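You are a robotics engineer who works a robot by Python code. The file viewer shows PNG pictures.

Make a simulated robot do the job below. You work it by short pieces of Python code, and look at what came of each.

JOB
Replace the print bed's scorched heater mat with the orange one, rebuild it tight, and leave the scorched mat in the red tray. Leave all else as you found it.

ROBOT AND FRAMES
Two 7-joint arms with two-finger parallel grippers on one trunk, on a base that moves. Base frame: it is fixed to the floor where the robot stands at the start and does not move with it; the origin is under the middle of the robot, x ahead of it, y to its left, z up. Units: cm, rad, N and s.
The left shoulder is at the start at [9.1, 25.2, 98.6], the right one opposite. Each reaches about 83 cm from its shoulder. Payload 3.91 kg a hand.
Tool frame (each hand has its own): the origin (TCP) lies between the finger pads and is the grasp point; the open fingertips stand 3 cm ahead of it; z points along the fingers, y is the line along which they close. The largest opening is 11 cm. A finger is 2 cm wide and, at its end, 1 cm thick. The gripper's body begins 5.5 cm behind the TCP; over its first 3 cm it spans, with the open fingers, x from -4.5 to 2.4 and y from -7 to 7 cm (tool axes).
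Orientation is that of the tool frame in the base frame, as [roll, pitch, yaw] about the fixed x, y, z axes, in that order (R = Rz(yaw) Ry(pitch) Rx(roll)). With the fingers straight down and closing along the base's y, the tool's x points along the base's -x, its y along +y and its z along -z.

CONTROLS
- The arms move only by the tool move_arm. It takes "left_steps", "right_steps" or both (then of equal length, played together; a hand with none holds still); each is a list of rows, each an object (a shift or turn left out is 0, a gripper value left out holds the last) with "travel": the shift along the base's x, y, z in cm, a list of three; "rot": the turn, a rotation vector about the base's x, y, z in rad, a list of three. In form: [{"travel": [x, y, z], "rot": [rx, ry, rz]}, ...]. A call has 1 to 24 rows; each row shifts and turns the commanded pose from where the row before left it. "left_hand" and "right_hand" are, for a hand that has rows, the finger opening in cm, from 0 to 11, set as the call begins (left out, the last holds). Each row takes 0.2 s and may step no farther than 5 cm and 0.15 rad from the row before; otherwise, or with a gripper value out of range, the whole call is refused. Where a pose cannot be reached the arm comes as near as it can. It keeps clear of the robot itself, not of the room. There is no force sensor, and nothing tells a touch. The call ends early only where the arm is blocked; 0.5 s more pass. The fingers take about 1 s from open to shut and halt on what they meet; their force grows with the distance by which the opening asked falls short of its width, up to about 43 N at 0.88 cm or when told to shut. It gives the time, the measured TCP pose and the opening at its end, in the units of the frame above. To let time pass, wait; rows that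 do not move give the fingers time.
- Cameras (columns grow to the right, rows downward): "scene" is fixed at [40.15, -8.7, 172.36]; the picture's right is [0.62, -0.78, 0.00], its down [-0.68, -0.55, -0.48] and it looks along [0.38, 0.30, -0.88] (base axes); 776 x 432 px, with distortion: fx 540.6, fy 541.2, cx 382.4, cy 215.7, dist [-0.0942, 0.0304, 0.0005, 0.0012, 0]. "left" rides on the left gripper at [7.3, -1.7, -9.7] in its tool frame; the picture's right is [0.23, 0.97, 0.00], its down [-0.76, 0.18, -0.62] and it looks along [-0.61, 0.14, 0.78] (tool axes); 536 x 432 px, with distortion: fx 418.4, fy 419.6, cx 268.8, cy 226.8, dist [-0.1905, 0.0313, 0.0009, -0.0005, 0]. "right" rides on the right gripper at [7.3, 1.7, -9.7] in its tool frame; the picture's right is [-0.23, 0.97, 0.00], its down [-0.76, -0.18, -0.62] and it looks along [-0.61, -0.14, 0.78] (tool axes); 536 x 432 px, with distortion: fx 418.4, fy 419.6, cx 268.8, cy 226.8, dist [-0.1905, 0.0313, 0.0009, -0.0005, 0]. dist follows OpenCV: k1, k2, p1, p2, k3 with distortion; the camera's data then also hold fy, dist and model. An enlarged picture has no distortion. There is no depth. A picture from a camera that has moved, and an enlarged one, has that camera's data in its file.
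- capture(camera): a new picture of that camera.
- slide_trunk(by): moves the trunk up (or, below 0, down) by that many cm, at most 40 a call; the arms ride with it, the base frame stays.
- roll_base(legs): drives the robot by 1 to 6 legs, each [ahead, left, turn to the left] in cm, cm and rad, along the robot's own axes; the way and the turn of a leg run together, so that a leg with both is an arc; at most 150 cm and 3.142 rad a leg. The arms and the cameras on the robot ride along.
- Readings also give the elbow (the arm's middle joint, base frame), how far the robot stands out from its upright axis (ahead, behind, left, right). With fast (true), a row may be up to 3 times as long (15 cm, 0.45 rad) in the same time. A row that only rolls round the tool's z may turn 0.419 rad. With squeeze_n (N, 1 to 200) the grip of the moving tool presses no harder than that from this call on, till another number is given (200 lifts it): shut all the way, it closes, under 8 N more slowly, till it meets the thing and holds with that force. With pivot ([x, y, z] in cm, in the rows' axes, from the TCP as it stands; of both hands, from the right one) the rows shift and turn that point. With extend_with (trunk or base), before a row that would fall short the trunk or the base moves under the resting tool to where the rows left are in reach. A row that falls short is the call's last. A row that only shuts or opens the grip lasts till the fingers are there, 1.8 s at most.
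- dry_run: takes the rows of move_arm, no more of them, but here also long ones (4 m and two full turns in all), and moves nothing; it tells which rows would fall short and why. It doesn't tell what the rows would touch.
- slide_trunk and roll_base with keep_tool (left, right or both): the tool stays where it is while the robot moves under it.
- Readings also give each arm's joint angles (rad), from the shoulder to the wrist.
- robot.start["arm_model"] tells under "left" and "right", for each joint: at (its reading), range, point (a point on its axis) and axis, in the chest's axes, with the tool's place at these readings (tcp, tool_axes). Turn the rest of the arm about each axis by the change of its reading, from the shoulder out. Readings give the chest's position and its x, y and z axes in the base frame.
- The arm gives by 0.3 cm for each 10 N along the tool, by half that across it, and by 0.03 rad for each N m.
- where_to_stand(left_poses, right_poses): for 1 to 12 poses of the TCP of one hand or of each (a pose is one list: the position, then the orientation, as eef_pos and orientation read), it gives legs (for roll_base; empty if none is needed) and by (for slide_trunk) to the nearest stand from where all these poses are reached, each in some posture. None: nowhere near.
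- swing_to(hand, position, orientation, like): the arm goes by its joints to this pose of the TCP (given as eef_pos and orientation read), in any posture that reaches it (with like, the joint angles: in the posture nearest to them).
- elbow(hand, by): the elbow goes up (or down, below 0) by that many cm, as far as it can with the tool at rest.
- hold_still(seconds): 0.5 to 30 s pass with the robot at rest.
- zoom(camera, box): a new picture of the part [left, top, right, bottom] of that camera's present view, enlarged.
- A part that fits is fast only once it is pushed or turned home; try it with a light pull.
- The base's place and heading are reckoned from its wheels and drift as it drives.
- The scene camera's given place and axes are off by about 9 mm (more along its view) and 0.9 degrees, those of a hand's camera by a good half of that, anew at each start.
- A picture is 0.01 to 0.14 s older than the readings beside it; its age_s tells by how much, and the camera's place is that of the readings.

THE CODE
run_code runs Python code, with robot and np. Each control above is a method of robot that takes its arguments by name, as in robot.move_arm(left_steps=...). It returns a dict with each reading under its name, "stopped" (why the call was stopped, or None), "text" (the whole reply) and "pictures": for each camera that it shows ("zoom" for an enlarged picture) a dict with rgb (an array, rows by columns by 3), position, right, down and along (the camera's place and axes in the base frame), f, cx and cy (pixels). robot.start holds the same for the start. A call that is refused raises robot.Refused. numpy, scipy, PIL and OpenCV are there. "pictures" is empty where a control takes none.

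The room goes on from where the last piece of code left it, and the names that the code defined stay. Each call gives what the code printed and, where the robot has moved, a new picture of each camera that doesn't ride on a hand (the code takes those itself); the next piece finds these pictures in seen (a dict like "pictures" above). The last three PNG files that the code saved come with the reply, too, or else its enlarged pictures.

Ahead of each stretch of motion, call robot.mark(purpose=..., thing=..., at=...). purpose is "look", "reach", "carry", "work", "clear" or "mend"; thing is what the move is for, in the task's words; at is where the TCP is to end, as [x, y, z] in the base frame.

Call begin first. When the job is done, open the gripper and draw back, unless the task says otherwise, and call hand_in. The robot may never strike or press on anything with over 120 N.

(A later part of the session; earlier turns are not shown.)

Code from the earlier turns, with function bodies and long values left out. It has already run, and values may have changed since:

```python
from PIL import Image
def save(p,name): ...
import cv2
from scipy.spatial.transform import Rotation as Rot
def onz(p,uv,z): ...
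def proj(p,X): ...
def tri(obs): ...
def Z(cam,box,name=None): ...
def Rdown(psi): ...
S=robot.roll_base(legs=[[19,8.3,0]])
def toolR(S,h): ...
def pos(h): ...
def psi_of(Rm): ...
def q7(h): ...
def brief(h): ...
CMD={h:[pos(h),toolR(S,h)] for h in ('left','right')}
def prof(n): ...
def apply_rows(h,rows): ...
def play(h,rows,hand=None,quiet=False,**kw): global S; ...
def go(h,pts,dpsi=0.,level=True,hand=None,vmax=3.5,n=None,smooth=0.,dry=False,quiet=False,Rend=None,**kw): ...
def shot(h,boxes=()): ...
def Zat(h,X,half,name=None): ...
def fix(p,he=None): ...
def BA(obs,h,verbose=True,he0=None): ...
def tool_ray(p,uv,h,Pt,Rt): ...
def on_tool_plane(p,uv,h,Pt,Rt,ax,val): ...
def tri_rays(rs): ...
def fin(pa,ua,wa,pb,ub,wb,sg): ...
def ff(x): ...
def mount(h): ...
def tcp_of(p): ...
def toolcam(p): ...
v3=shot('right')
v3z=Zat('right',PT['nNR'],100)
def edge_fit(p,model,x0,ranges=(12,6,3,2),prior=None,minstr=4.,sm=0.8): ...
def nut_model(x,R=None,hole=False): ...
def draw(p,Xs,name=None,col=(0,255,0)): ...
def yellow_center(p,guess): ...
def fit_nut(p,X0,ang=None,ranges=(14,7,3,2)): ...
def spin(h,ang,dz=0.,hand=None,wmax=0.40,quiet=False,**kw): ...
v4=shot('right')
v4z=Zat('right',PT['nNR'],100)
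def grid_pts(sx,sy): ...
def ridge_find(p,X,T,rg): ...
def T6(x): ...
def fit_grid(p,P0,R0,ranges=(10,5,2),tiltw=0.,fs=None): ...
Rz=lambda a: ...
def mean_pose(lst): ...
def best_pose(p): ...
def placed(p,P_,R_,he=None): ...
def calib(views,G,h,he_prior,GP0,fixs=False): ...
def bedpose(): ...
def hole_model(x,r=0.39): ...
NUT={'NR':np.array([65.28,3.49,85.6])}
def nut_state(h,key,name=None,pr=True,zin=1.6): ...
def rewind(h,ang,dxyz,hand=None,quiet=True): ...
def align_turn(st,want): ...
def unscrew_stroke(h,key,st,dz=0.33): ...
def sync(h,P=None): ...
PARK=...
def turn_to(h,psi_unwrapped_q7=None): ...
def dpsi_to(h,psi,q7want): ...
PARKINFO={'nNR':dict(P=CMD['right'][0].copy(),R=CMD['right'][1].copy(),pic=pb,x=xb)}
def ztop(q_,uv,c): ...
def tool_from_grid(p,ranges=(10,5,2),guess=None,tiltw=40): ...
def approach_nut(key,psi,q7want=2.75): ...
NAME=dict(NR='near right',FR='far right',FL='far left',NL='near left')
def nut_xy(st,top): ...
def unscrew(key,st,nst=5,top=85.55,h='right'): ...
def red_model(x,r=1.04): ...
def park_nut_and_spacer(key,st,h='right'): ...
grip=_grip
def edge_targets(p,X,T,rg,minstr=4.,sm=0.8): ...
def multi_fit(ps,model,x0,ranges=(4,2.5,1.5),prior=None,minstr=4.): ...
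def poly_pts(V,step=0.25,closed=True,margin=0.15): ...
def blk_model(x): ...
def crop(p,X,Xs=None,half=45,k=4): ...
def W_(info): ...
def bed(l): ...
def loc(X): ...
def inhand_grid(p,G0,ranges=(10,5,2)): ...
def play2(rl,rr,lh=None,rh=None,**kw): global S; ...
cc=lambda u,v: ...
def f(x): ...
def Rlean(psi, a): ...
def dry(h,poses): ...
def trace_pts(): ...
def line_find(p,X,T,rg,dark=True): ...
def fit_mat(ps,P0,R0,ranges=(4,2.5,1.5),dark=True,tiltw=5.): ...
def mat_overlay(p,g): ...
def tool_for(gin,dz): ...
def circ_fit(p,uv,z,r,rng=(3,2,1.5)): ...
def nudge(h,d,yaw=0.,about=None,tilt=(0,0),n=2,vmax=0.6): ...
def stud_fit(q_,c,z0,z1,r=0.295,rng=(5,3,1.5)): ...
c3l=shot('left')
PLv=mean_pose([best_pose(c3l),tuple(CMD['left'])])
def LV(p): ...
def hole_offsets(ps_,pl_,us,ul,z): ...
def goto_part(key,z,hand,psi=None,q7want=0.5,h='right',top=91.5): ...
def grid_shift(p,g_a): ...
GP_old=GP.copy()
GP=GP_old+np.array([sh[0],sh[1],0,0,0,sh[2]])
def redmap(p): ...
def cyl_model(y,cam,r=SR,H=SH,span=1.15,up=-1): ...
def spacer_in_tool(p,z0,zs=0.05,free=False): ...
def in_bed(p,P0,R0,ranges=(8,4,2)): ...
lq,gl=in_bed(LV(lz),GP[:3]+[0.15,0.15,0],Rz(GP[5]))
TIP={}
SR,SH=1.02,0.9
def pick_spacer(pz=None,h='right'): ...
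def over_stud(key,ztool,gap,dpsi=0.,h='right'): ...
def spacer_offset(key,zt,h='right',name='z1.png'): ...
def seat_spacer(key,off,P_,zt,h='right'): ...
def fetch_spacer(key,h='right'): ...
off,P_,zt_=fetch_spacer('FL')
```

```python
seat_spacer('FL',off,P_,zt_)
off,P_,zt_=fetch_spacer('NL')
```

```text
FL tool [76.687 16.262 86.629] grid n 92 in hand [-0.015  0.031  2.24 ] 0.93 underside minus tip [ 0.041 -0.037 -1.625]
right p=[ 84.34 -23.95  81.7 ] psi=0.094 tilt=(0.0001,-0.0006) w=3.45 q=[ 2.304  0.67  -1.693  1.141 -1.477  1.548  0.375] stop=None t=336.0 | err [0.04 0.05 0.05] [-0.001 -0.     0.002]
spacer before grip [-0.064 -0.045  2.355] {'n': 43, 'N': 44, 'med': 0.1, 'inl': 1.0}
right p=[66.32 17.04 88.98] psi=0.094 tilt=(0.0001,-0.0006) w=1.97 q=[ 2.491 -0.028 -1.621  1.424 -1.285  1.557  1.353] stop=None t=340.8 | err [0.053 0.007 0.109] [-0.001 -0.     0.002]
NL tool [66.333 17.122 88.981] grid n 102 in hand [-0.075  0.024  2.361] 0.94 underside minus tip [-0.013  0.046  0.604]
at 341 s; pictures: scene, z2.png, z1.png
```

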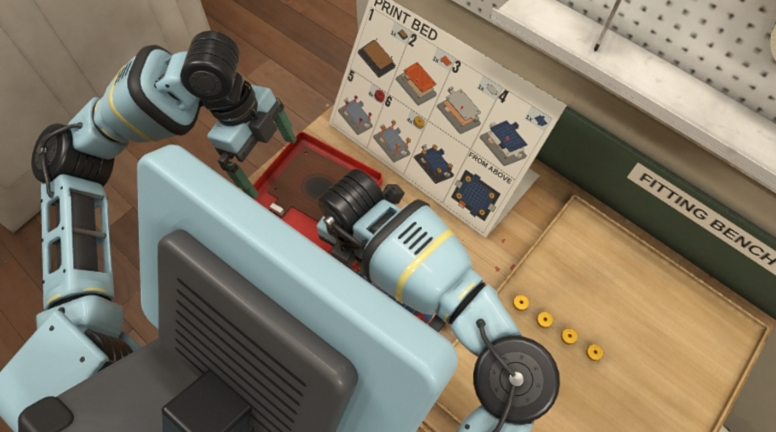

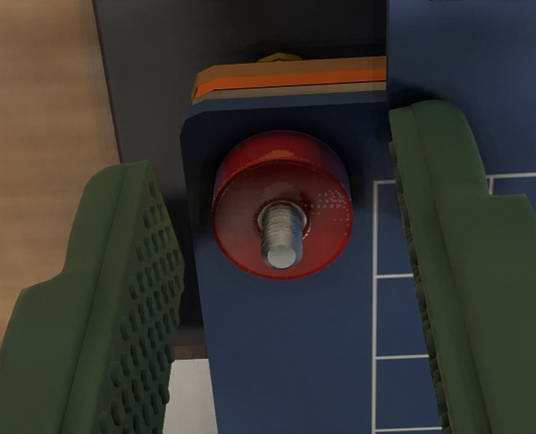

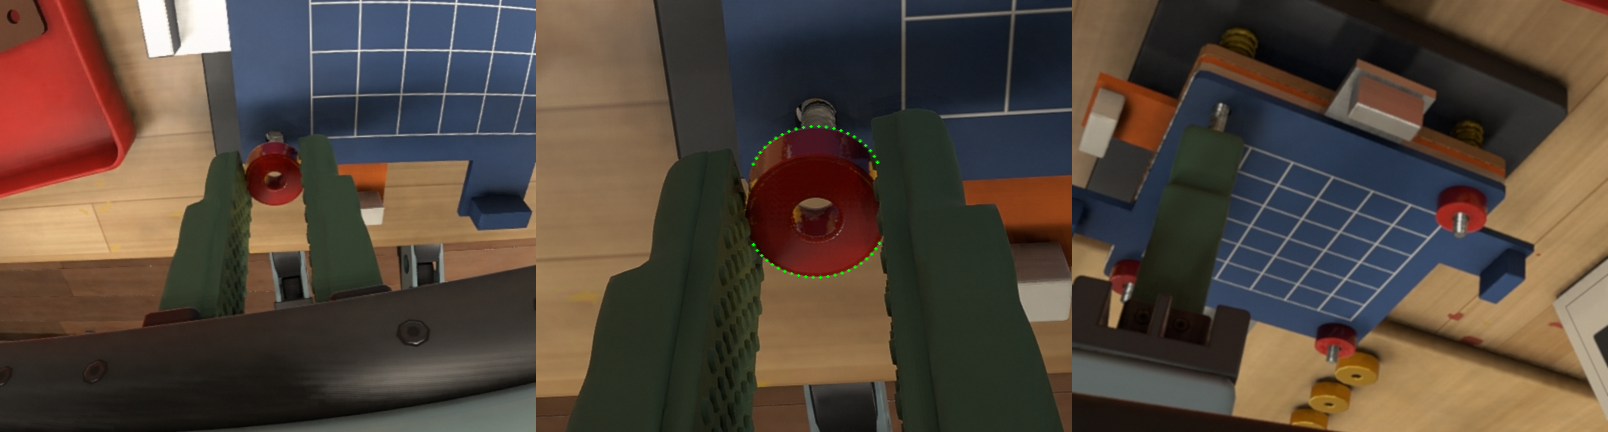

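```python
seat_spacer('NL',off,P_,zt_)
def nut_in_tool(pz,z0,ang=None):
    tc=toolcam(pz)
    hsv=cv2.cvtColor(pz['rgb'],cv2.COLOR_RGB2HSV)
    best=None
    for dx,dy in ((0,0),(.2,0),(-.2,0),(0,.2),(0,-.2)):
        x,q=fit_nut(tc,np.array([dx-0.05,dy,z0]),ang,ranges=(10,5,2))
        if best is None or q['inl']*q['n']>best[1]['inl']*best[1]['n']: best=(x,q)
        if q['inl']>0.85 and q['n']>66: break
    x,q=best;uv=proj(tc,x[:3])[0]
    return np.r_[onz(tc,uv,z0),x[3]],q,x
def reach_nut(key,h='right'):
    I=PARKINFO['n'+key];psi=psi_of(I['R'])+((np.pi/12-I['x'][3]+np.pi/12)%(np.pi/6)-np.pi/12)
    robot.mark(purpose='reach',thing=NAME[key]+' nut',at=[*PARK['n'+key],81.58])
    goto_part('n'+key,81.58,3.9,psi=psi,q7want=-2.3,top=91.0)
    p=shot(h);zt=(best_pose(p)[0][2]*2+CMD[h][0][2])/3
    pz=Zat(h,pos(h)+[0,0,-1.9],100)
    x,q,xr=nut_in_tool(pz,zt-79.63);print('nut before grip',x,np.degrees(x[3]),q,xr)
    draw(toolcam(pz),nut_model(xr)[0],'z1.png')
    return x,q
x,q=reach_nut('NR')
```

```text
NL tool [66.42  17.032 86.862] grid n 96 in hand [-0.05   0.028  2.326] 0.97 underside minus tip [ 0.1   -0.022 -1.48 ]
right p=[80.13 -8.91 81.76] psi=-3.115 tilt=(-0.0020,-0.0016) w=3.87 q=[ 2.246  0.51  -1.559  1.382 -1.545  1.609 -2.293] stop=None t=347.9 | err [-0.17  0.09  0.18] [-0.002  0.002  0.006]
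nut before grip [-0.233  0.093  2.038 -0.199] -11.39987291912534 {'n': 71, 'N': 72, 'med': 0.37, 'inl': 0.83} [ 0.033  0.146  1.623 -0.199]
at 348 s; pictures: scene, z2.png, z1.png
```

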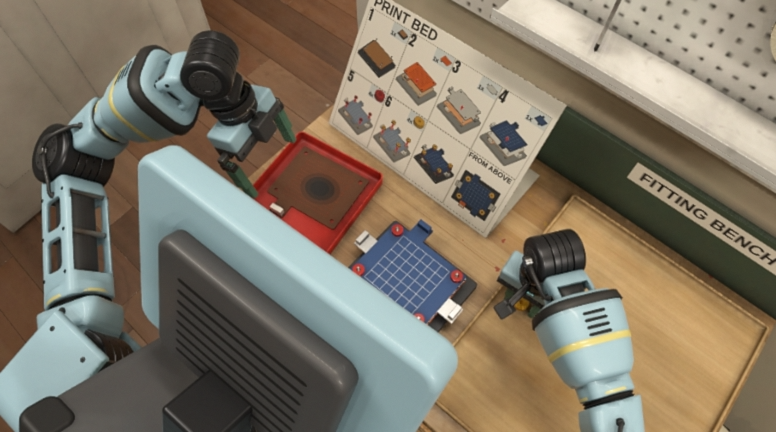

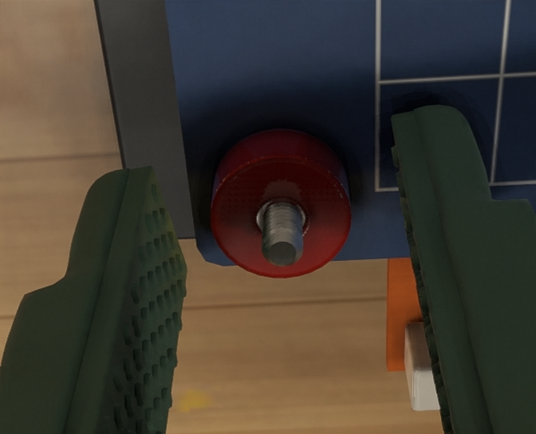

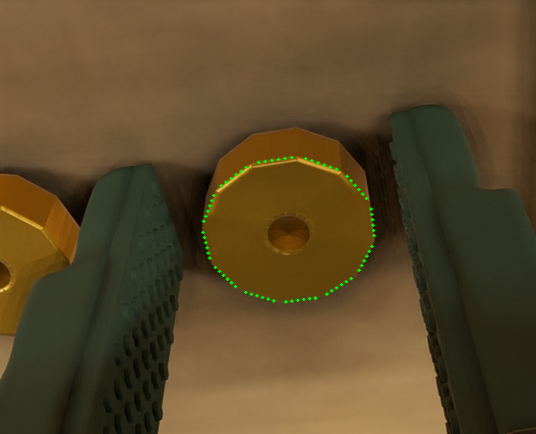

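```python
NH=1.2
def nut_offset(key,zt,h='right',name='z1.png',pr=True):
    p=shot(h);pz=Zat(h,pos(h)+[0,0,-1.9],100)
    P_,R_,g=tool_from_grid(p,guess=tuple(CMD[h]))
    x,q,xr=nut_in_tool(pz,zt)
    bot=P_+R_@(x[:3]+[0,0,NH]);off=bot-TIP[key]
    if pr: print(key,'tool',P_,'grid n',g['n'],'in hand',x,q['inl'],'underside minus tip',off,'w',S[h+'_width'])
    lzz=Z('left',[110,150,330,330])
    Image.fromarray(np.hstack([p['rgb'],draw(toolcam(pz),nut_model(xr)[0])[:432],lzz['rgb'][:432]])).save(name)
    return off,P_
Q7PSI={'NR':-2.03,'FR':-2.30,'FL':-2.33,'NL':-1.95}
def carry_nut(key,x,h='right'):
    d=CMD[h][1]@np.r_[x[:2],0]*0.85
    assert np.linalg.norm(d)<0.6
    if np.linalg.norm(d)<0.12: d=d*0
    play(h,[{'travel':[float(d[0]),float(d[1]),0.],'rot':[0,0,0]}],hand=0,quiet=True)
    assert 2.35<S[h+'_width']<2.85,S[h+'_width']
    robot.mark(purpose='carry',thing=NAME[key]+' nut onto its stud',at=[*TIP[key][:2],87.9])
    over_stud(key,x[2]+NH,0.5,dpsi=dpsi_to(h,Q7PSI[key],-2.78))
    off,P_=nut_offset(key,x[2])
    if np.linalg.norm(off[:2])>0.09:
        CMD[h][0]=P_.copy();nudge(h,[-off[0]*.9,-off[1]*.9,0.25-off[2]]);off,P_=nut_offset(key,x[2])
    return off,P_
x[2]=2.0
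off,P_=carry_nut('NR',x);zt_=x[2]
```

```text
right p=[65.11  3.66 88.88] psi=-2.028 tilt=(0.0006,-0.0047) w=2.59 q=[ 2.33   0.374 -1.443  1.831 -1.414  1.712 -2.777] stop=None t=351.3 | err [-0.162  0.185  0.048] [-0.005 -0.001  0.002]
NR tool [65.216  3.587 88.867] grid n 57 in hand [-0.171  0.009  2.    -0.211] 0.83 underside minus tip [0.022 0.255 0.534] w 2.59
right p=[65.    3.4  88.74] psi=-2.030 tilt=(0.0006,-0.0047) w=2.59 q=[ 2.325  0.382 -1.443  1.841 -1.415  1.71  -2.775] stop=None t=351.9 | err [-0.196  0.042  0.158] [-0.005 -0.001  0.   ]
NR tool [65.133  3.323 88.692] grid n 54 in hand [-0.187  0.01   2.    -0.232] 0.76 underside minus tip [-0.06   0.014  0.36 ] w 2.59
at 352 s; pictures: scene, z1.png
```

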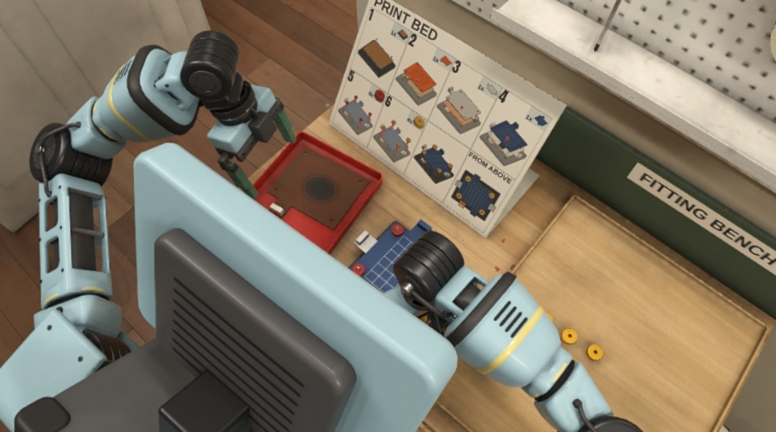

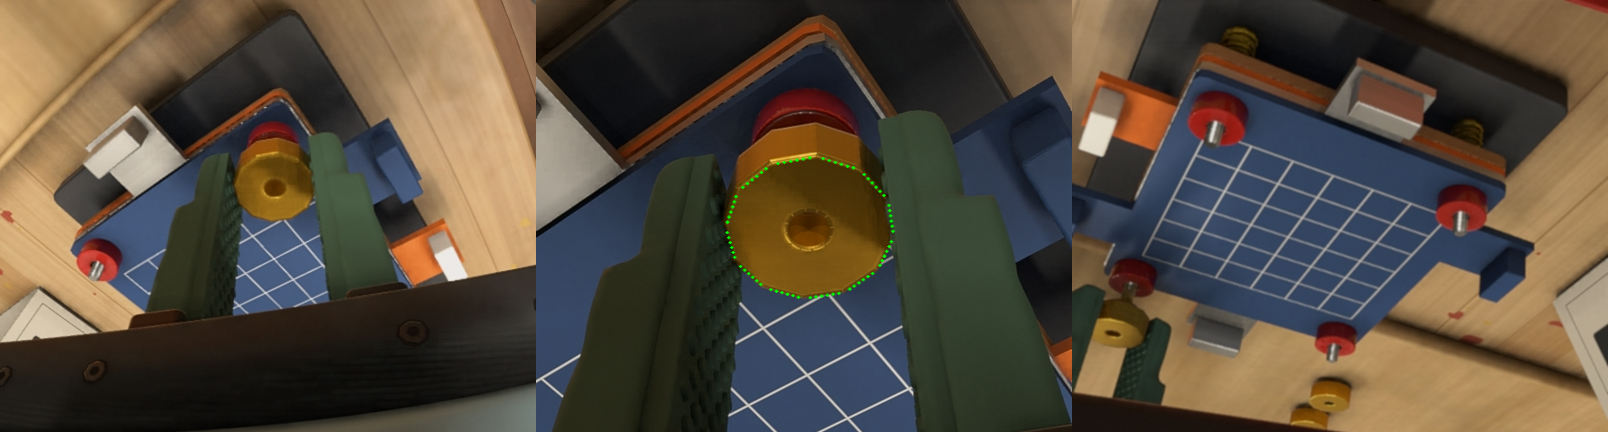

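```python
def left_bed(box,name=None):
    """zoom of the resting left camera, placed in the bed's frame"""
    z=Z('left',box,name);q=dict(z)
    for k in ('position','right','down','along'): q[k]=lq[k]
    return q
def nut_stereo(key,h='right',name='z1.png',zt=1.9):
    p=shot(h);pz=Zat(h,pos(h)+[0,0,-1.9],100)
    P_,R_,g=tool_from_grid(p,guess=tuple(CMD[h]))
    x,q,xr=nut_in_tool(pz,zt);uv=proj(toolcam(pz),xr[:3])[0];rq=placed(pz,P_,R_)
    Xg=P_+R_@x[:3];u,v=proj(placed(c3l,*PLv),Xg+[0.15,0.15,0.1])[0]
    lz_=left_bed([int(u-37),int(v-30),int(u+37),int(v+30)])
    ang=psi_of(R_)-x[3]
    def model(y):
        X,T=nut_model(np.r_[y[:3],ang],1.37);X2,T2=hole_model(np.array(y[:3]),0.40);return np.vstack([X,X2]),np.vstack([T,T2])
    y,ql=multi_fit([lz_],model,Xg,ranges=(3,2,1),prior=lambda y:[(y[2]-Xg[2])/0.02],minstr=1.5)
    X,res=tri([(rq,uv),(lz_,proj(lz_,y)[0])])
    print(key,'nut top',X,res,'off tip',X[:2]-TIP[key][:2],'in tool',R_.T@(X-P_),ql)
    Image.fromarray(np.hstack([draw(toolcam(pz),nut_model(xr)[0]),draw(lz_,model(y)[0])])).save(name)
    return X,P_,R_
X,P_,R_=nut_stereo('NR')
```

```text
NR nut top [65.137  3.404 86.858] [0.006, 0.006] off tip [-0.135 -0.07 ] in tool [-0.076  0.035  1.828] {'n': [81], 'med': 0.35, 'inl': 0.89}
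at 352 s; pictures: z1.png
```

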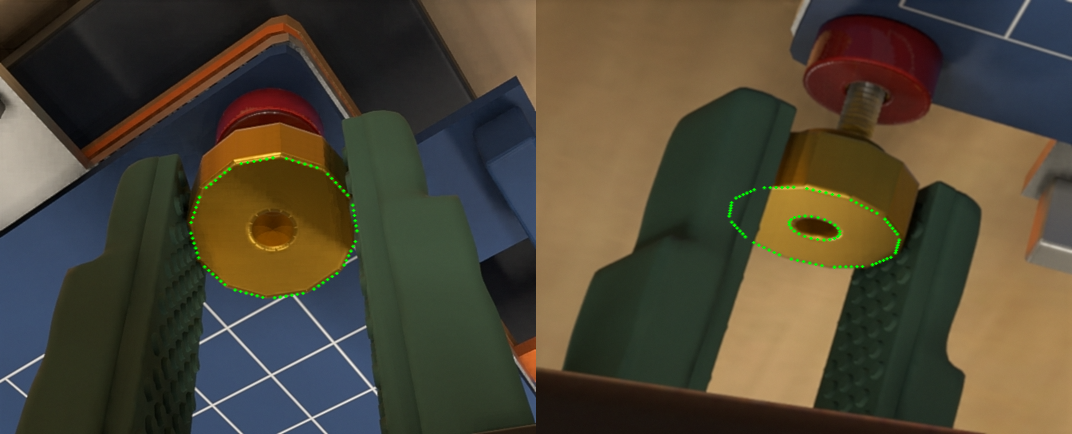

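```python
def set_on(key,X,P_,ztop=85.92,h='right'):
    CMD[h][0]=P_.copy();d=TIP[key][:2]-X[:2]
    gap=X[2]-NH-TIP[key][2]
    go(h,[P_+[d[0],d[1],-max(gap-0.25,0.02)],P_+[d[0],d[1],ztop-X[2]]],level=False,vmax=0.3)
set_on('NR',X,P_)
X,P_,R_=nut_stereo('NR',zt=1.83);print(P_-CMD['right'][0])
```

```text
right p=[65.34  3.3  87.94] psi=-2.030 tilt=(-0.0004,-0.0021) w=2.6 q=[ 2.311  0.38  -1.452  1.838 -1.431  1.7   -2.779] stop=None t=353.1 | err [ 0.074 -0.095  0.191] [-0.002  0.     0.   ]
NR nut top [65.293  3.488 86.058] [0.03, 0.03] off tip [0.021 0.013] in tool [-0.103  0.002  1.867] {'n': [84], 'med': 0.46, 'inl': 0.92}
[-0.017  0.001  0.176]
at 353 s; pictures: scene, z1.png
```

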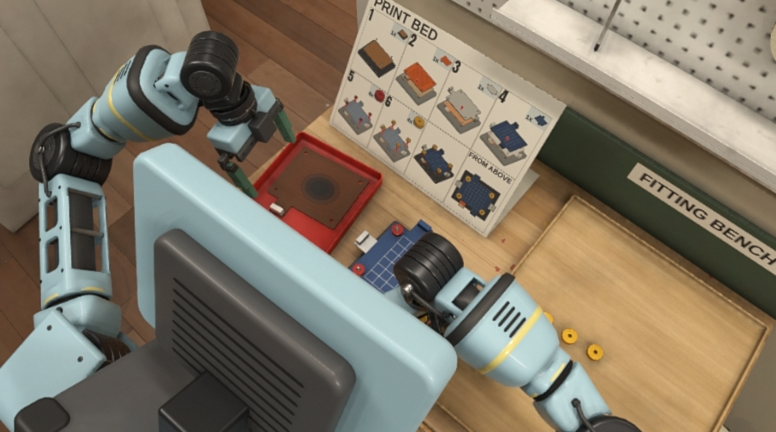

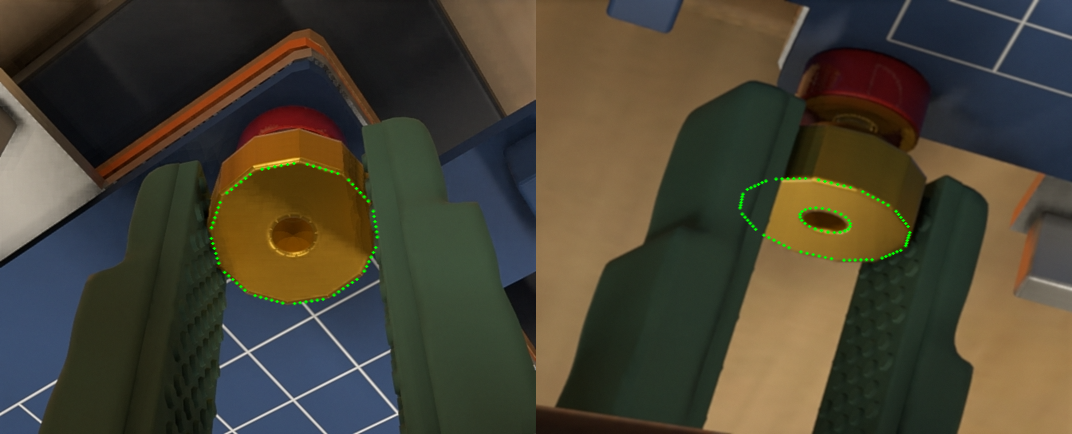

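```python
def screw(h,ang,dz,ecc=(0,0),wmax=0.40,**kw):
    """turn about the upright axis that lies at ecc (base x, y) from the TCP"""
    n=int(np.ceil(abs(ang)/wmax))+1;t=np.r_[0,prof(n)];e=np.r_[ecc,0.]
    Ps=np.array([e-Rz(ang*k)@e+[0,0,dz*k] for k in t])
    rows=[{'travel':[float(v) for v in Ps[i+1]-Ps[i]],'rot':[0,0,float(ang*(t[i+1]-t[i]))]} for i in range(n)]
    return play(h,rows,quiet=True,**kw)
for k in TIP: NUT[k][:2]=TIP[k][:2]
robot.mark(purpose='work',thing='near right nut: screw it on tight',at=[65.27,3.47,87.3])
ang=(2.78-q7('right'))/0.984
screw('right',-ang,-0.1,ecc=(X-P_)[:2]*0.8);on={'NR':ang}
print(brief('right'))
st=nut_state('right','NR','z1.png',zin=1.85)
u,v=proj(placed(c3l,*PLv),TIP['NR']+[.15,.15,0.3])[0];BOX={'NR':[int(u-37),int(v-30),int(u+37),int(v+30)]};left_bed(BOX['NR'],'z2.png')
```

```text
right p=[65.16  3.29 87.9 ] psi=-1.393 tilt=(0.0011,-0.0028) w=2.51 q=[ 2.683  0.351 -1.871  1.841 -1.168  1.349  2.772] stop=None t=356.7
  tool [65.301  3.376 87.803] lag [-0.015 -0.012  0.155] n=133 | nut top 85.952 side [-0.005  0.   ] ang 8.1 inhand [0.053 0.051] w=2.51 inl=0.91
at 357 s; pictures: scene, z1.png, z2.png
```

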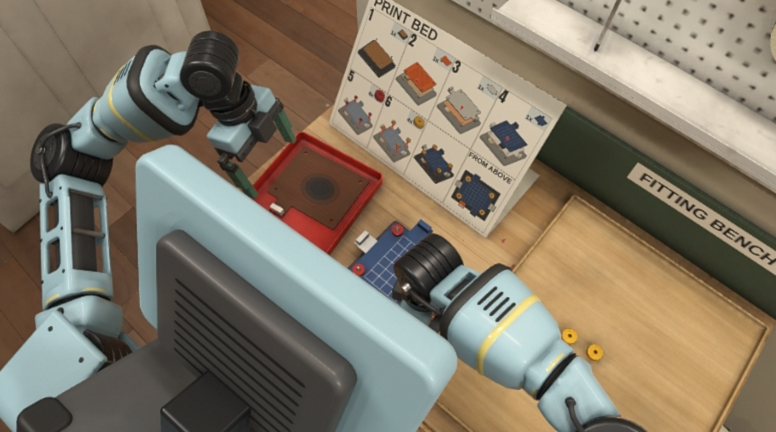

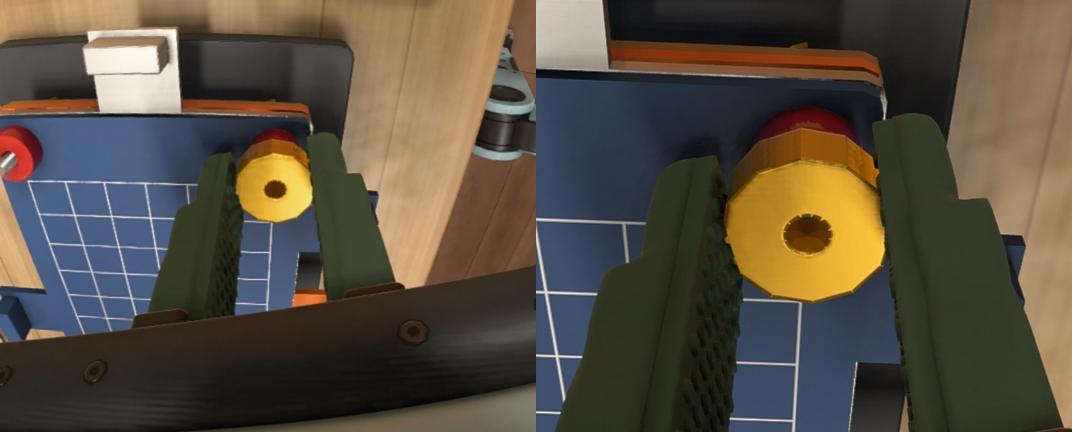

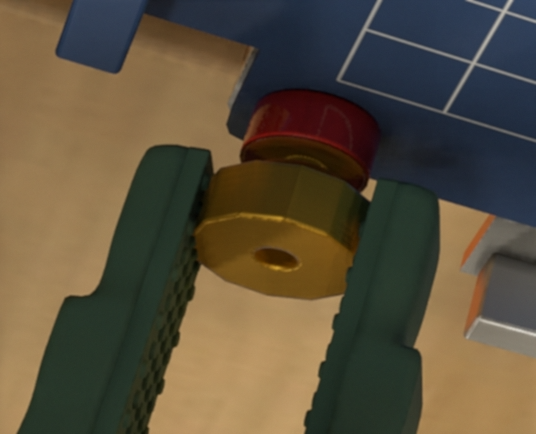

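```python
def regrip(key,top,h='right',q7start=-2.72,zin=1.75):
    grip(h,3.7,quiet=True)
    st=nut_state(h,key,pr=False,zin=1.8)
    if st['P'] is not None and np.linalg.norm(st['P']-CMD[h][0])<0.55: CMD[h][0]=CMD[h][0]+(st['P']-CMD[h][0])*[0.6,0.6,0.8]
    else: print('no sync',st['P'])
    print(f'  released: top {st["top"]:.3f} ang {np.degrees(st["x"][3]):.1f}')
    a=align_turn(st,(q7(h)-q7start)/0.984)
    if q7(h)-a*0.984<-2.93: a-=np.pi/6
    rewind(h,a,np.r_[NUT[key][:2],top+zin]-CMD[h][0])
    grip(h,0,quiet=True)
    s0=nut_state(h,key,pr=False,zin=zin)
    print(f'  regripped: q7 {q7(h):.2f} top {s0["top"]:.3f} ang {np.degrees(s0["x"][3]):.1f} w {S[h+"_width"]} tool {s0["P"]}')
    return s0
def stroke_on(key,h='right',ang=None,T0=86.05):
    s0=regrip(key,T0-on[key]*0.1/2/np.pi)
    ang=(2.78-q7(h))/0.984 if ang is None else ang
    screw(h,-ang,-ang*0.1/2/np.pi);on[key]+=ang
    print(f'{key}: {on[key]/2/np.pi:.2f} turns; psi lag {np.angle(np.exp(1j*(psi_of(toolR(S,h))-psi_of(CMD[h][1])))):.3f}')
    return nut_state(h,key,'z1.png',zin=1.75)
for i in range(3): st=stroke_on('NR')
left_bed(BOX['NR'],'z2.png');
```

```text
released: top 85.962 ang 8.8
  regripped: q7 -2.48 top 86.016 ang -14.8 w 2.59 tool [65.314  3.51  87.717]
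NR: 1.75 turns; psi lag 0.000
  tool [65.286  3.463 87.621] lag [ 0.014 -0.012 -0.004] n=131 | nut top 85.867 side [-0.007  0.   ] ang -9.4 inhand [0.085 0.041] w=2.51 inl=0.93
  released: top 85.870 ang -9.4
  regripped: q7 -2.80 top 85.918 ang -15.0 w 2.59 tool [65.291  3.46  87.597]
NR: 2.65 turns; psi lag 0.004
  tool [65.274  3.53  87.501] lag [ 0.002  0.055 -0.034] n=133 | nut top 85.784 side [-0.006  0.   ] ang 7.7 inhand [0.131 0.035] w=2.51 inl=0.9
  released: top 85.781 ang 7.7
  regripped: q7 -2.49 top 85.842 ang -14.2 w 2.58 tool [65.253  3.434 87.574]
NR: 3.50 turns; psi lag -0.004
  tool [65.303  3.39  87.49 ] lag [ 0.031 -0.085  0.04 ] n=130 | nut top 85.697 side [-0.007  0.   ] ang -9.3 inhand [0.033 0.045] w=2.54 inl=0.92
at 381 s; pictures: scene, z1.png, z2.png
```

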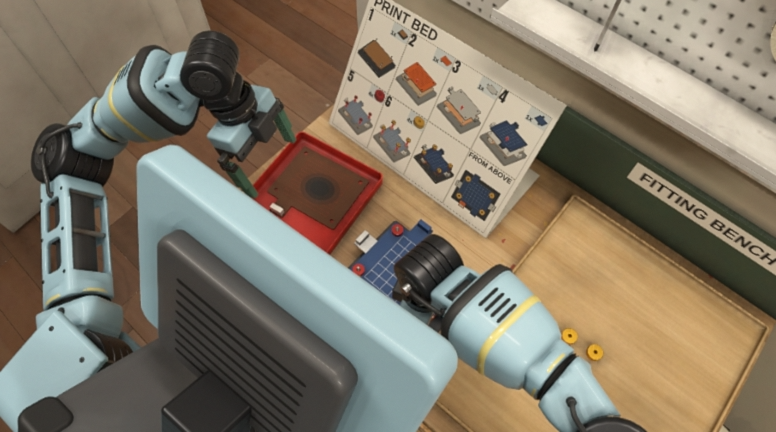

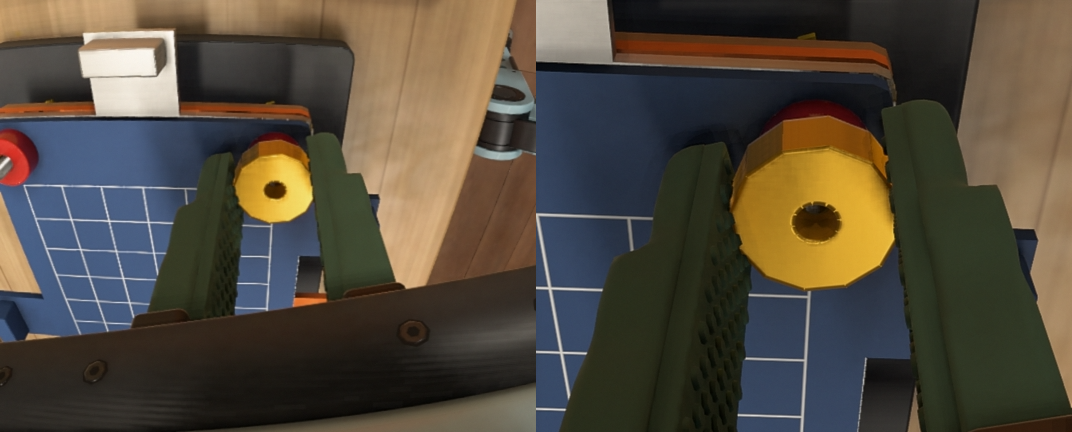

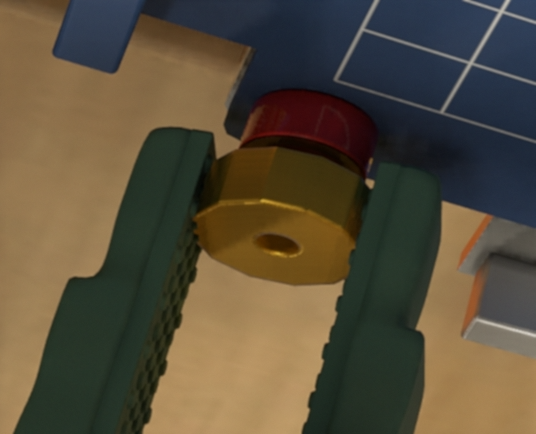

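```python
_GP=GP.copy();GP=GP_old
for p,pz in ((v3,v3z),(v4,v4z)):
    P_,R_,g=tool_from_grid(p);x,q=fit_nut(toolcam(pz),np.array([-0.15,0,1.6]),None,ranges=(8,4,2))
    print('original top',ztop(placed(pz,P_,R_),proj(toolcam(pz),x[:3])[0],TIP['NR']))
GP=_GP
def bed_moved():
    z=Z('left',[110,150,330,330]);q=dict(z)
    for k in ('position','right','down','along'): q[k]=lq[k]
    Pg,Rg=bedpose();g=fit_grid(q,Pg,Rg,(6,3,2),tiltw=100)
    return np.r_[g['P']-Pg,Rot.from_matrix(g['R']@Rg.T).as_rotvec()[2]]
def step_on(key,ang,h='right',wmax=0.3):
    screw(h,-ang,-ang*0.1/2/np.pi,wmax=wmax);on[key]+=ang
    st=nut_state(h,key,'z1.png',pr=False,zin=1.75)
    lag=lambda R_:np.angle(np.exp(1j*(psi_of(R_)-psi_of(CMD[h][1]))))
    print(f'{key}: {on[key]/2/np.pi:.3f} turns; lag read {lag(toolR(S,h)):.3f} grid {lag(st["R"]):.3f}; w {S[h+"_width"]}; in-hand ang {np.degrees(st["x"][3]):.1f}; top {st["top"]:.3f}; bed {bed_moved()}')
    st['lag']=lag(st['R']);return st
print(bed_moved())
s0=regrip('NR',85.68)
st=step_on('NR',np.radians(130),wmax=0.4)
st=step_on('NR',np.radians(40))
```

```text
original top [65.265  3.473 85.645]
original top [65.262  3.472 85.657]
[ 0.02  -0.042  0.014 -0.   ]
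  released: top 85.700 ang -8.8
  regripped: q7 -2.78 top 85.728 ang -14.7 w 2.6 tool [65.281  3.458 87.419]
NR: 3.865 turns; lag read -0.000 grid 0.020; w 2.5; in-hand ang 9.1; top 85.729; bed [ 0.014 -0.017  0.042  0.   ]
NR: 3.976 turns; lag read -0.001 grid 0.007; w 2.5; in-hand ang 7.8; top 85.683; bed [-0.01  -0.022  0.034 -0.   ]
at 389 s; pictures: scene, z1.png
```

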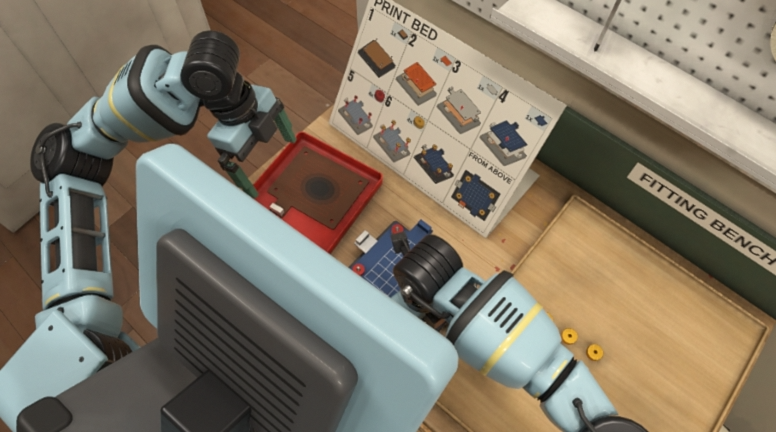

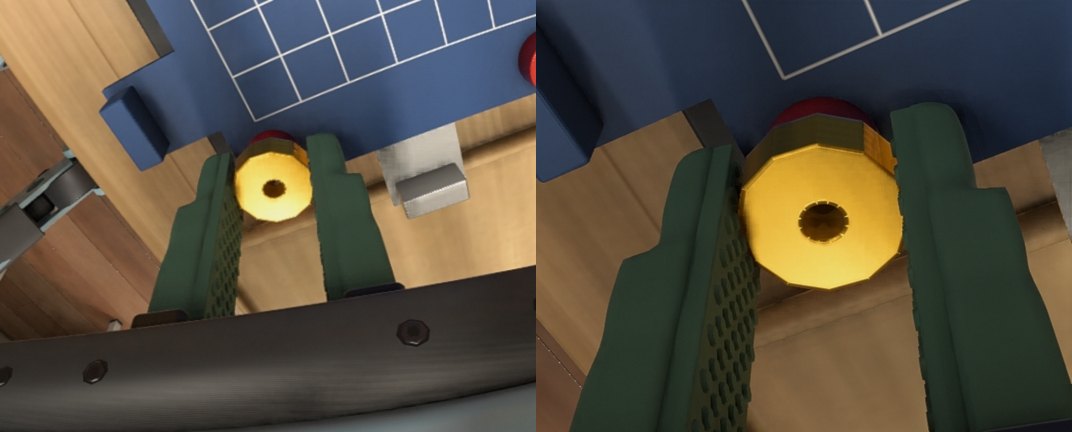

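```python
for i in range(5):
    a_prev=st['x'][3]
    st=step_on('NR',np.radians(20),wmax=0.2)
    da=np.degrees((st['x'][3]-a_prev+np.pi/12)%(np.pi/6)-np.pi/12)
    if abs(da)>4 or st['lag']>0.025 or S['right_width']>2.6: print('resists',da);break
```

```text
NR: 4.032 turns; lag read 0.007 grid 0.016; w 2.5; in-hand ang 8.5; top 85.680; bed [ 0.004 -0.024  0.033  0.   ]
NR: 4.087 turns; lag read 0.015 grid 0.022; w 2.5; in-hand ang 7.4; top 85.733; bed [ 0.006 -0.026  0.047  0.   ]
NR: 4.143 turns; lag read 0.016 grid 0.019; w 2.51; in-hand ang 5.6; top 85.730; bed [ 0.003 -0.039  0.021 -0.   ]
NR: 4.198 turns; lag read 0.012 grid 0.017; w 2.7; in-hand ang -11.8; top 85.708; bed [-0.003 -0.035  0.008 -0.   ]
resists 12.566821236935732
at 393 s; pictures: scene, z1.png
```

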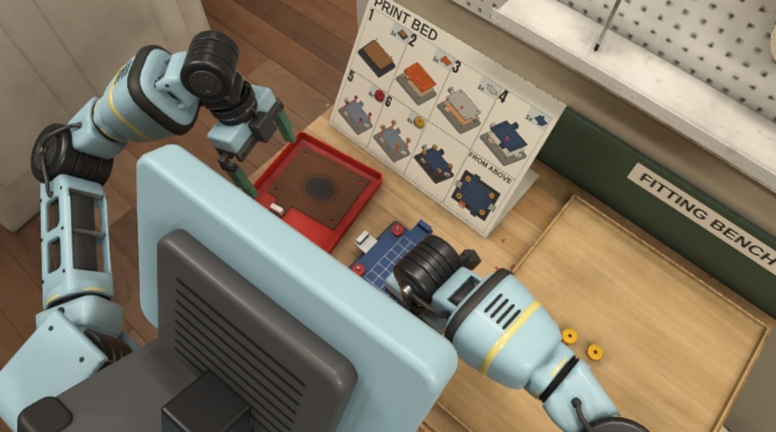

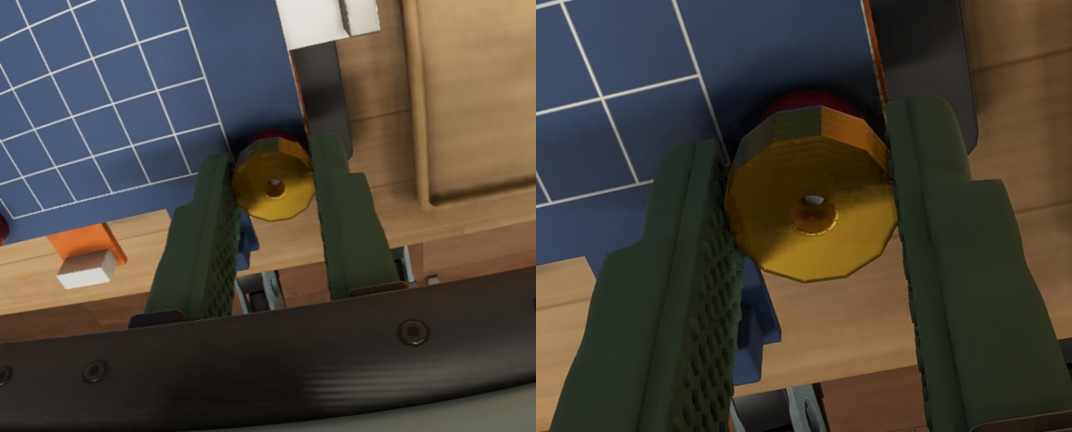

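```python
ph=lambda st:np.degrees((psi_of(st['R'])-st['x'][3])%(np.pi/6))
print('phase',ph(st))
st=step_on('NR',np.radians(20),wmax=0.2);print('phase',ph(st))
left_bed(BOX['NR'],'z2.png');
```

```text
phase 6.816821605083079
NR: 4.254 turns; lag read -0.003 grid 0.005; w 2.51; in-hand ang -3.2; top 85.684; bed [ 0.007 -0.038  0.025 -0.   ]
phase 7.517817801593997
at 394 s; pictures: scene, z1.png, z2.png
```

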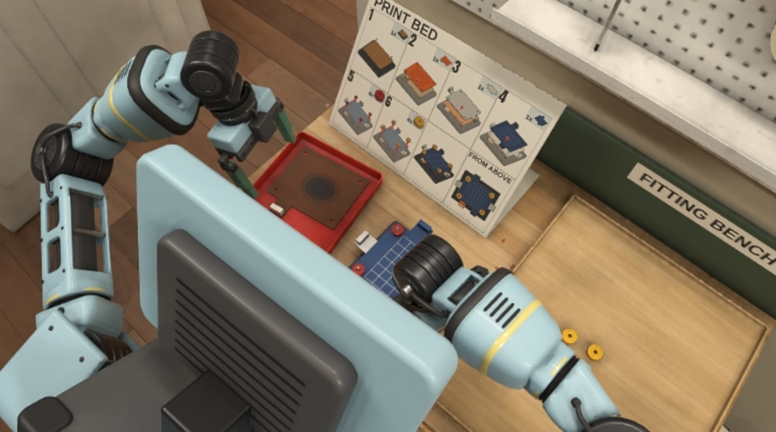

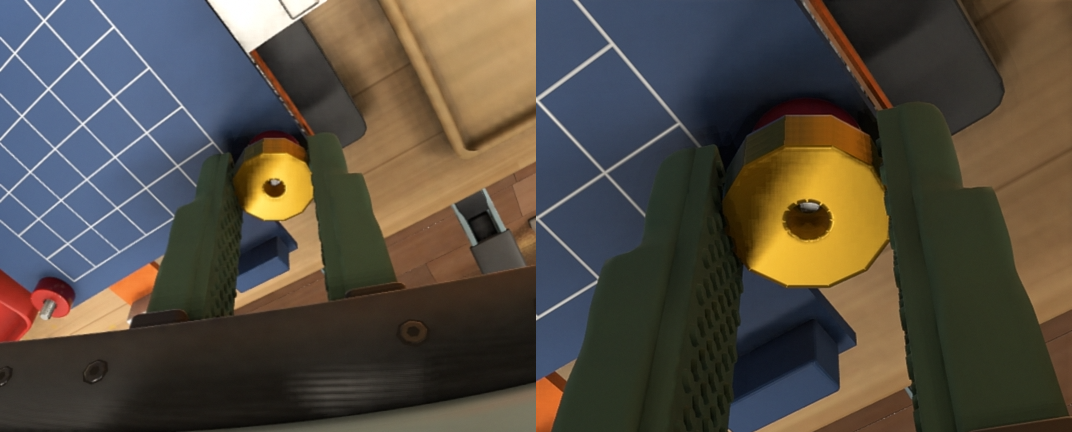

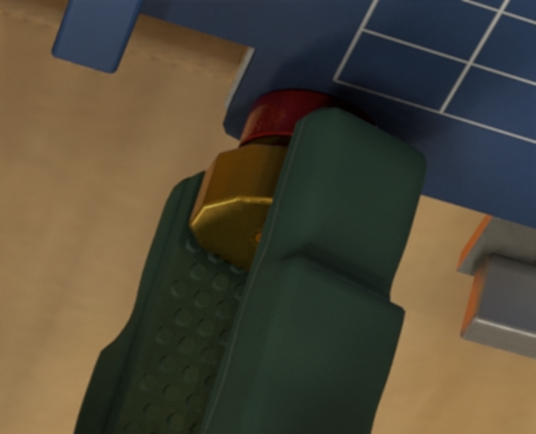

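```python
def let_go_nut(key,h='right'):
    robot.mark(purpose='clear',thing=NAME[key]+' nut',at=[*TIP[key][:2],91])
    grip(h,3.9,quiet=True)
    st=nut_state(h,key,pr=False,zin=1.75);CMD[h][0]=CMD[h][0]+(st['P']-CMD[h][0])*0.7
    print('released: top %.3f phase %.1f'%(st['top'],ph(st)))
    FINAL[key]=st
FINAL={}
def bring_nut(key,h='right'):
    x,q=reach_nut(key)
    assert q['inl']>0.6
    x[2]-=0.1;x[0]+=0.06
    d=CMD[h][1]@np.r_[x[:2],0]*0.9
    assert np.linalg.norm(d)<0.6
    if np.linalg.norm(d)<0.12: d=d*0
    play(h,[{'travel':[float(d[0]),float(d[1]),0.],'rot':[0,0,0]}],hand=0,quiet=True)
    assert 2.35<S[h+'_width']<2.85,S[h+'_width']
    robot.mark(purpose='carry',thing=NAME[key]+' nut onto its stud',at=[*TIP[key][:2],87.9])
    over_stud(key,x[2]+NH,0.55,dpsi=dpsi_to(h,Q7PSI[key],-2.78))
    return nut_stereo(key,zt=x[2])
let_go_nut('NR')
X,P_,R_=bring_nut('FL')
```

```text
released: top 85.711 phase 7.4
right p=[ 80.27 -19.02  81.43] psi=2.887 tilt=(0.0007,0.0025) w=3.94 q=[ 2.267  0.716 -1.616  1.412 -1.524  1.573 -2.19 ] stop=None t=400.6 | err [-0.03 -0.02 -0.15] [ 0.003 -0.001  0.006]
nut before grip [-0.054  0.114  1.942 -0.25 ] -14.323478456160021 {'n': 72, 'N': 72, 'med': 0.38, 'inl': 0.78} [ 0.153  0.156  1.614 -0.25 ]
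right p=[76.57 16.28 88.53] psi=-2.325 tilt=(-0.0027,0.0039) w=2.5 q=[ 2.351 -0.136 -1.513  0.941 -1.473  1.686 -2.869] stop=None t=404.8 | err [-0.071  0.021 -0.177] [0.004 0.003 0.005]
FL nut top [76.536 16.172 86.731] [0.036, 0.036] off tip [-0.105 -0.087] in tool [ 0.078 -0.001  1.73 ] {'n': [43], 'med': 0.11, 'inl': 0.86}
at 405 s; pictures: scene, z1.png
```

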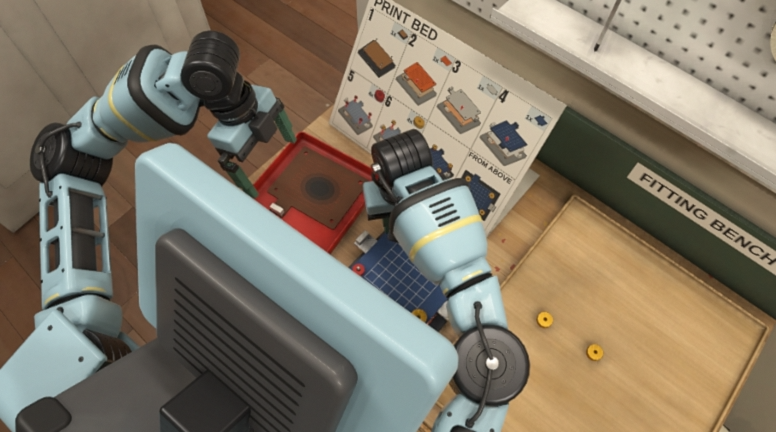

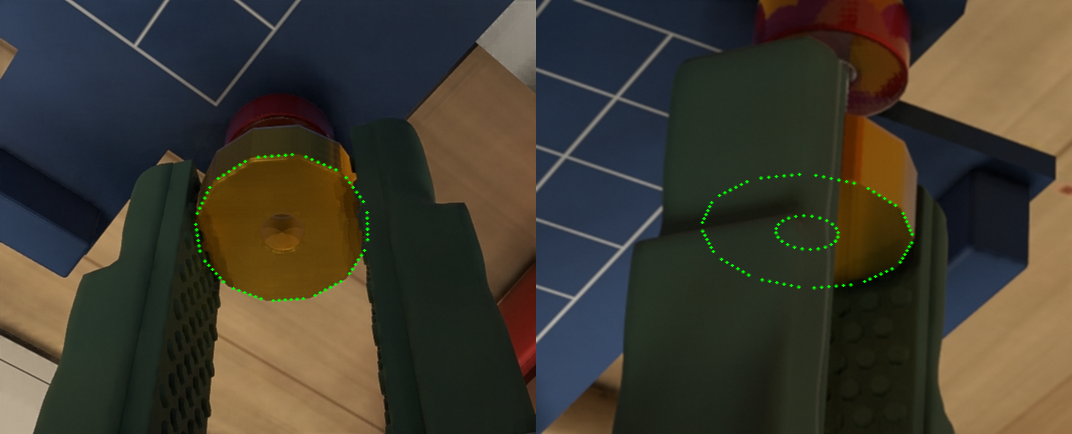

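```python
def start_nut(key,X,P_,R_,h='right'):
    zin=(R_.T@(X-P_))[2]
    set_on(key,X,P_)
    st=nut_state(h,key,'z2.png',zin=zin)
    xin=onz(toolcam(st['pz']),st['uv'],zin);Xn=st['P']+st['R']@xin;print('nut',Xn,Xn[:2]-TIP[key][:2])
    assert Xn[2]<86.25 and np.linalg.norm(Xn[:2]-TIP[key][:2])<0.2,'not on'
    robot.mark(purpose='work',thing=NAME[key]+' nut: screw it on tight',at=[*TIP[key][:2],87.3])
    ang=(2.78-q7(h))/0.984
    screw(h,-ang,-0.1,ecc=(Xn-st['P'])[:2]*0.7);on[key]=ang
    return nut_state(h,key,'z1.png',zin=zin)
X2=X.copy();X2[:2]=TIP['FL'][:2]+0.85*(X[:2]-TIP['FL'][:2])
st=start_nut('FL',X2,P_,R_)
```

```text
right p=[76.63 16.43 87.95] psi=-2.324 tilt=(-0.0004,0.0004) w=2.5 q=[ 2.34  -0.14  -1.52   0.939 -1.48   1.676 -2.869] stop=None t=405.6 | err [-0.051  0.127  0.3  ] [0.    0.    0.006]
  tool [76.679 16.306 87.913] lag [-0.003  0.003  0.263] n=55 | nut top 86.161 side [-0.013  0.019] ang -8.2 inhand [0.148 0.036] w=2.5 inl=0.84
nut [76.617 16.27  86.183] [-0.024  0.011]
  tool [76.675 16.385 87.682] lag [0.013 0.063 0.132] n=62 | nut top 86.023 side [-0.021  0.009] ang -5.4 inhand [0.152 0.035] w=2.5 inl=0.79
at 409 s; pictures: scene, z2.png, z1.png
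```

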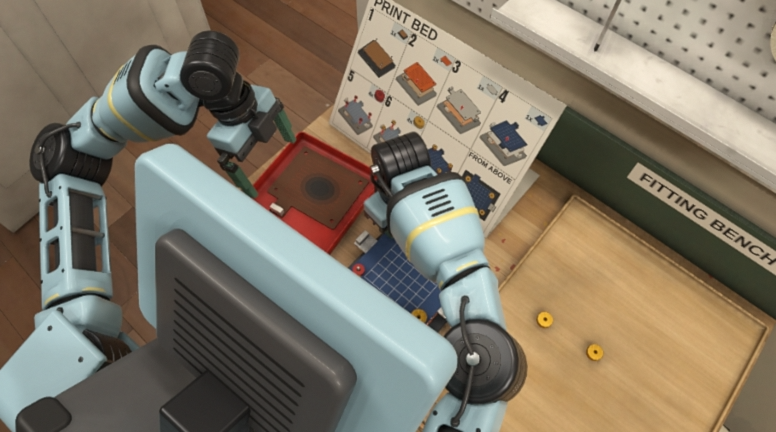

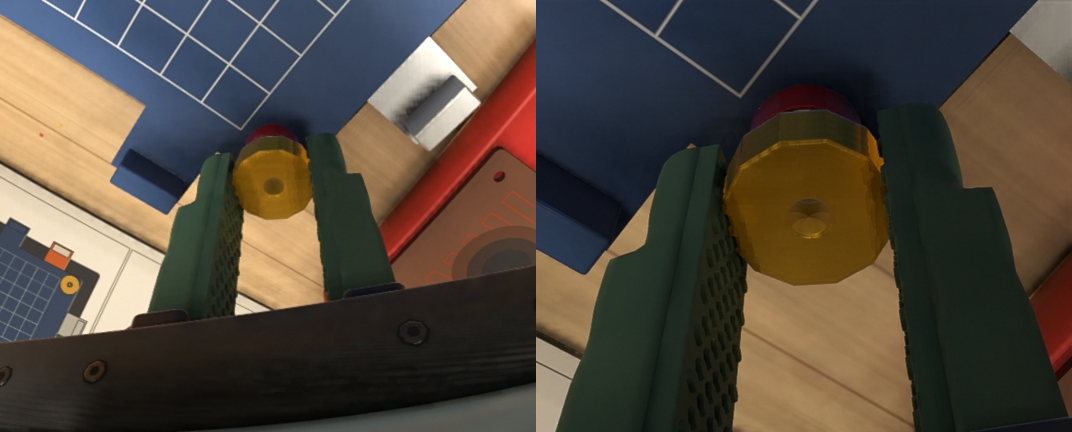

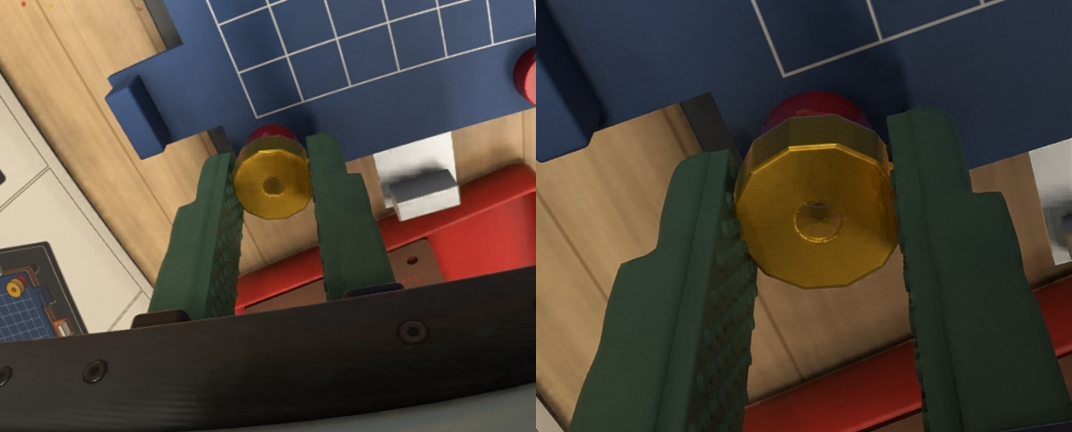

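```python
def run_down(key,st,ref,h='right'):
    for i in range(5):
        if (st['top']-ref)/0.1<0.85: break
        prev=st['top']
        regrip(key,st['top'])
        ang=(2.78-q7(h))/0.984
        screw(h,-ang,-ang*0.1/2/np.pi);on[key]+=ang
        print(f'{key}: {on[key]/2/np.pi:.2f} turns')
        st=nut_state(h,key,'z1.png',zin=1.75)
        assert st['top']<prev-0.04,'not going down'
    return st
st=run_down('FL',st,85.63)
```

```text
released: top 85.953 ang -6.5
  regripped: q7 -2.74 top 85.951 ang 14.9 w 2.59 tool [76.589 16.214 87.799]
FL: 1.81 turns
  tool [76.63  16.19  87.702] lag [-0.011 -0.07   0.019] n=67 | nut top 85.932 side [-0.018  0.008] ang 11.4 inhand [0.017 0.045] w=2.49 inl=0.77
  released: top 85.869 ang 8.5
  regripped: q7 -2.48 top 85.858 ang -14.9 w 2.58 tool [76.627 16.248 87.697]
FL: 2.66 turns
  tool [76.662 16.329 87.587] lag [ 0.021  0.069 -0.01 ] n=63 | nut top 85.850 side [-0.012  0.005] ang -8.0 inhand [0.145 0.037] w=2.49 inl=0.79
  released: top 85.778 ang -9.7
  regripped: q7 -2.80 top 85.776 ang -13.9 w 2.58 tool [76.639 16.249 87.585]
FL: 3.56 turns
  tool [76.647 16.274 87.474] lag [ 0.005  0.015 -0.035] n=66 | nut top 85.764 side [-0.029  0.012] ang 7.9 inhand [0.066 0.048] w=2.5 inl=0.75
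  released: top 85.761 ang 8.4
  regripped: q7 -2.48 top 85.685 ang -15.0 w 2.58 tool [76.679 16.294 87.448]
FL: 4.41 turns
  tool [76.658 16.359 87.292] lag [ 0.016  0.1   -0.137] n=64 | nut top 85.711 side [-0.032  0.013] ang 9.3 inhand [0.069 0.035] w=2.67 inl=0.79
at 442 s; pictures: scene, z1.png
```

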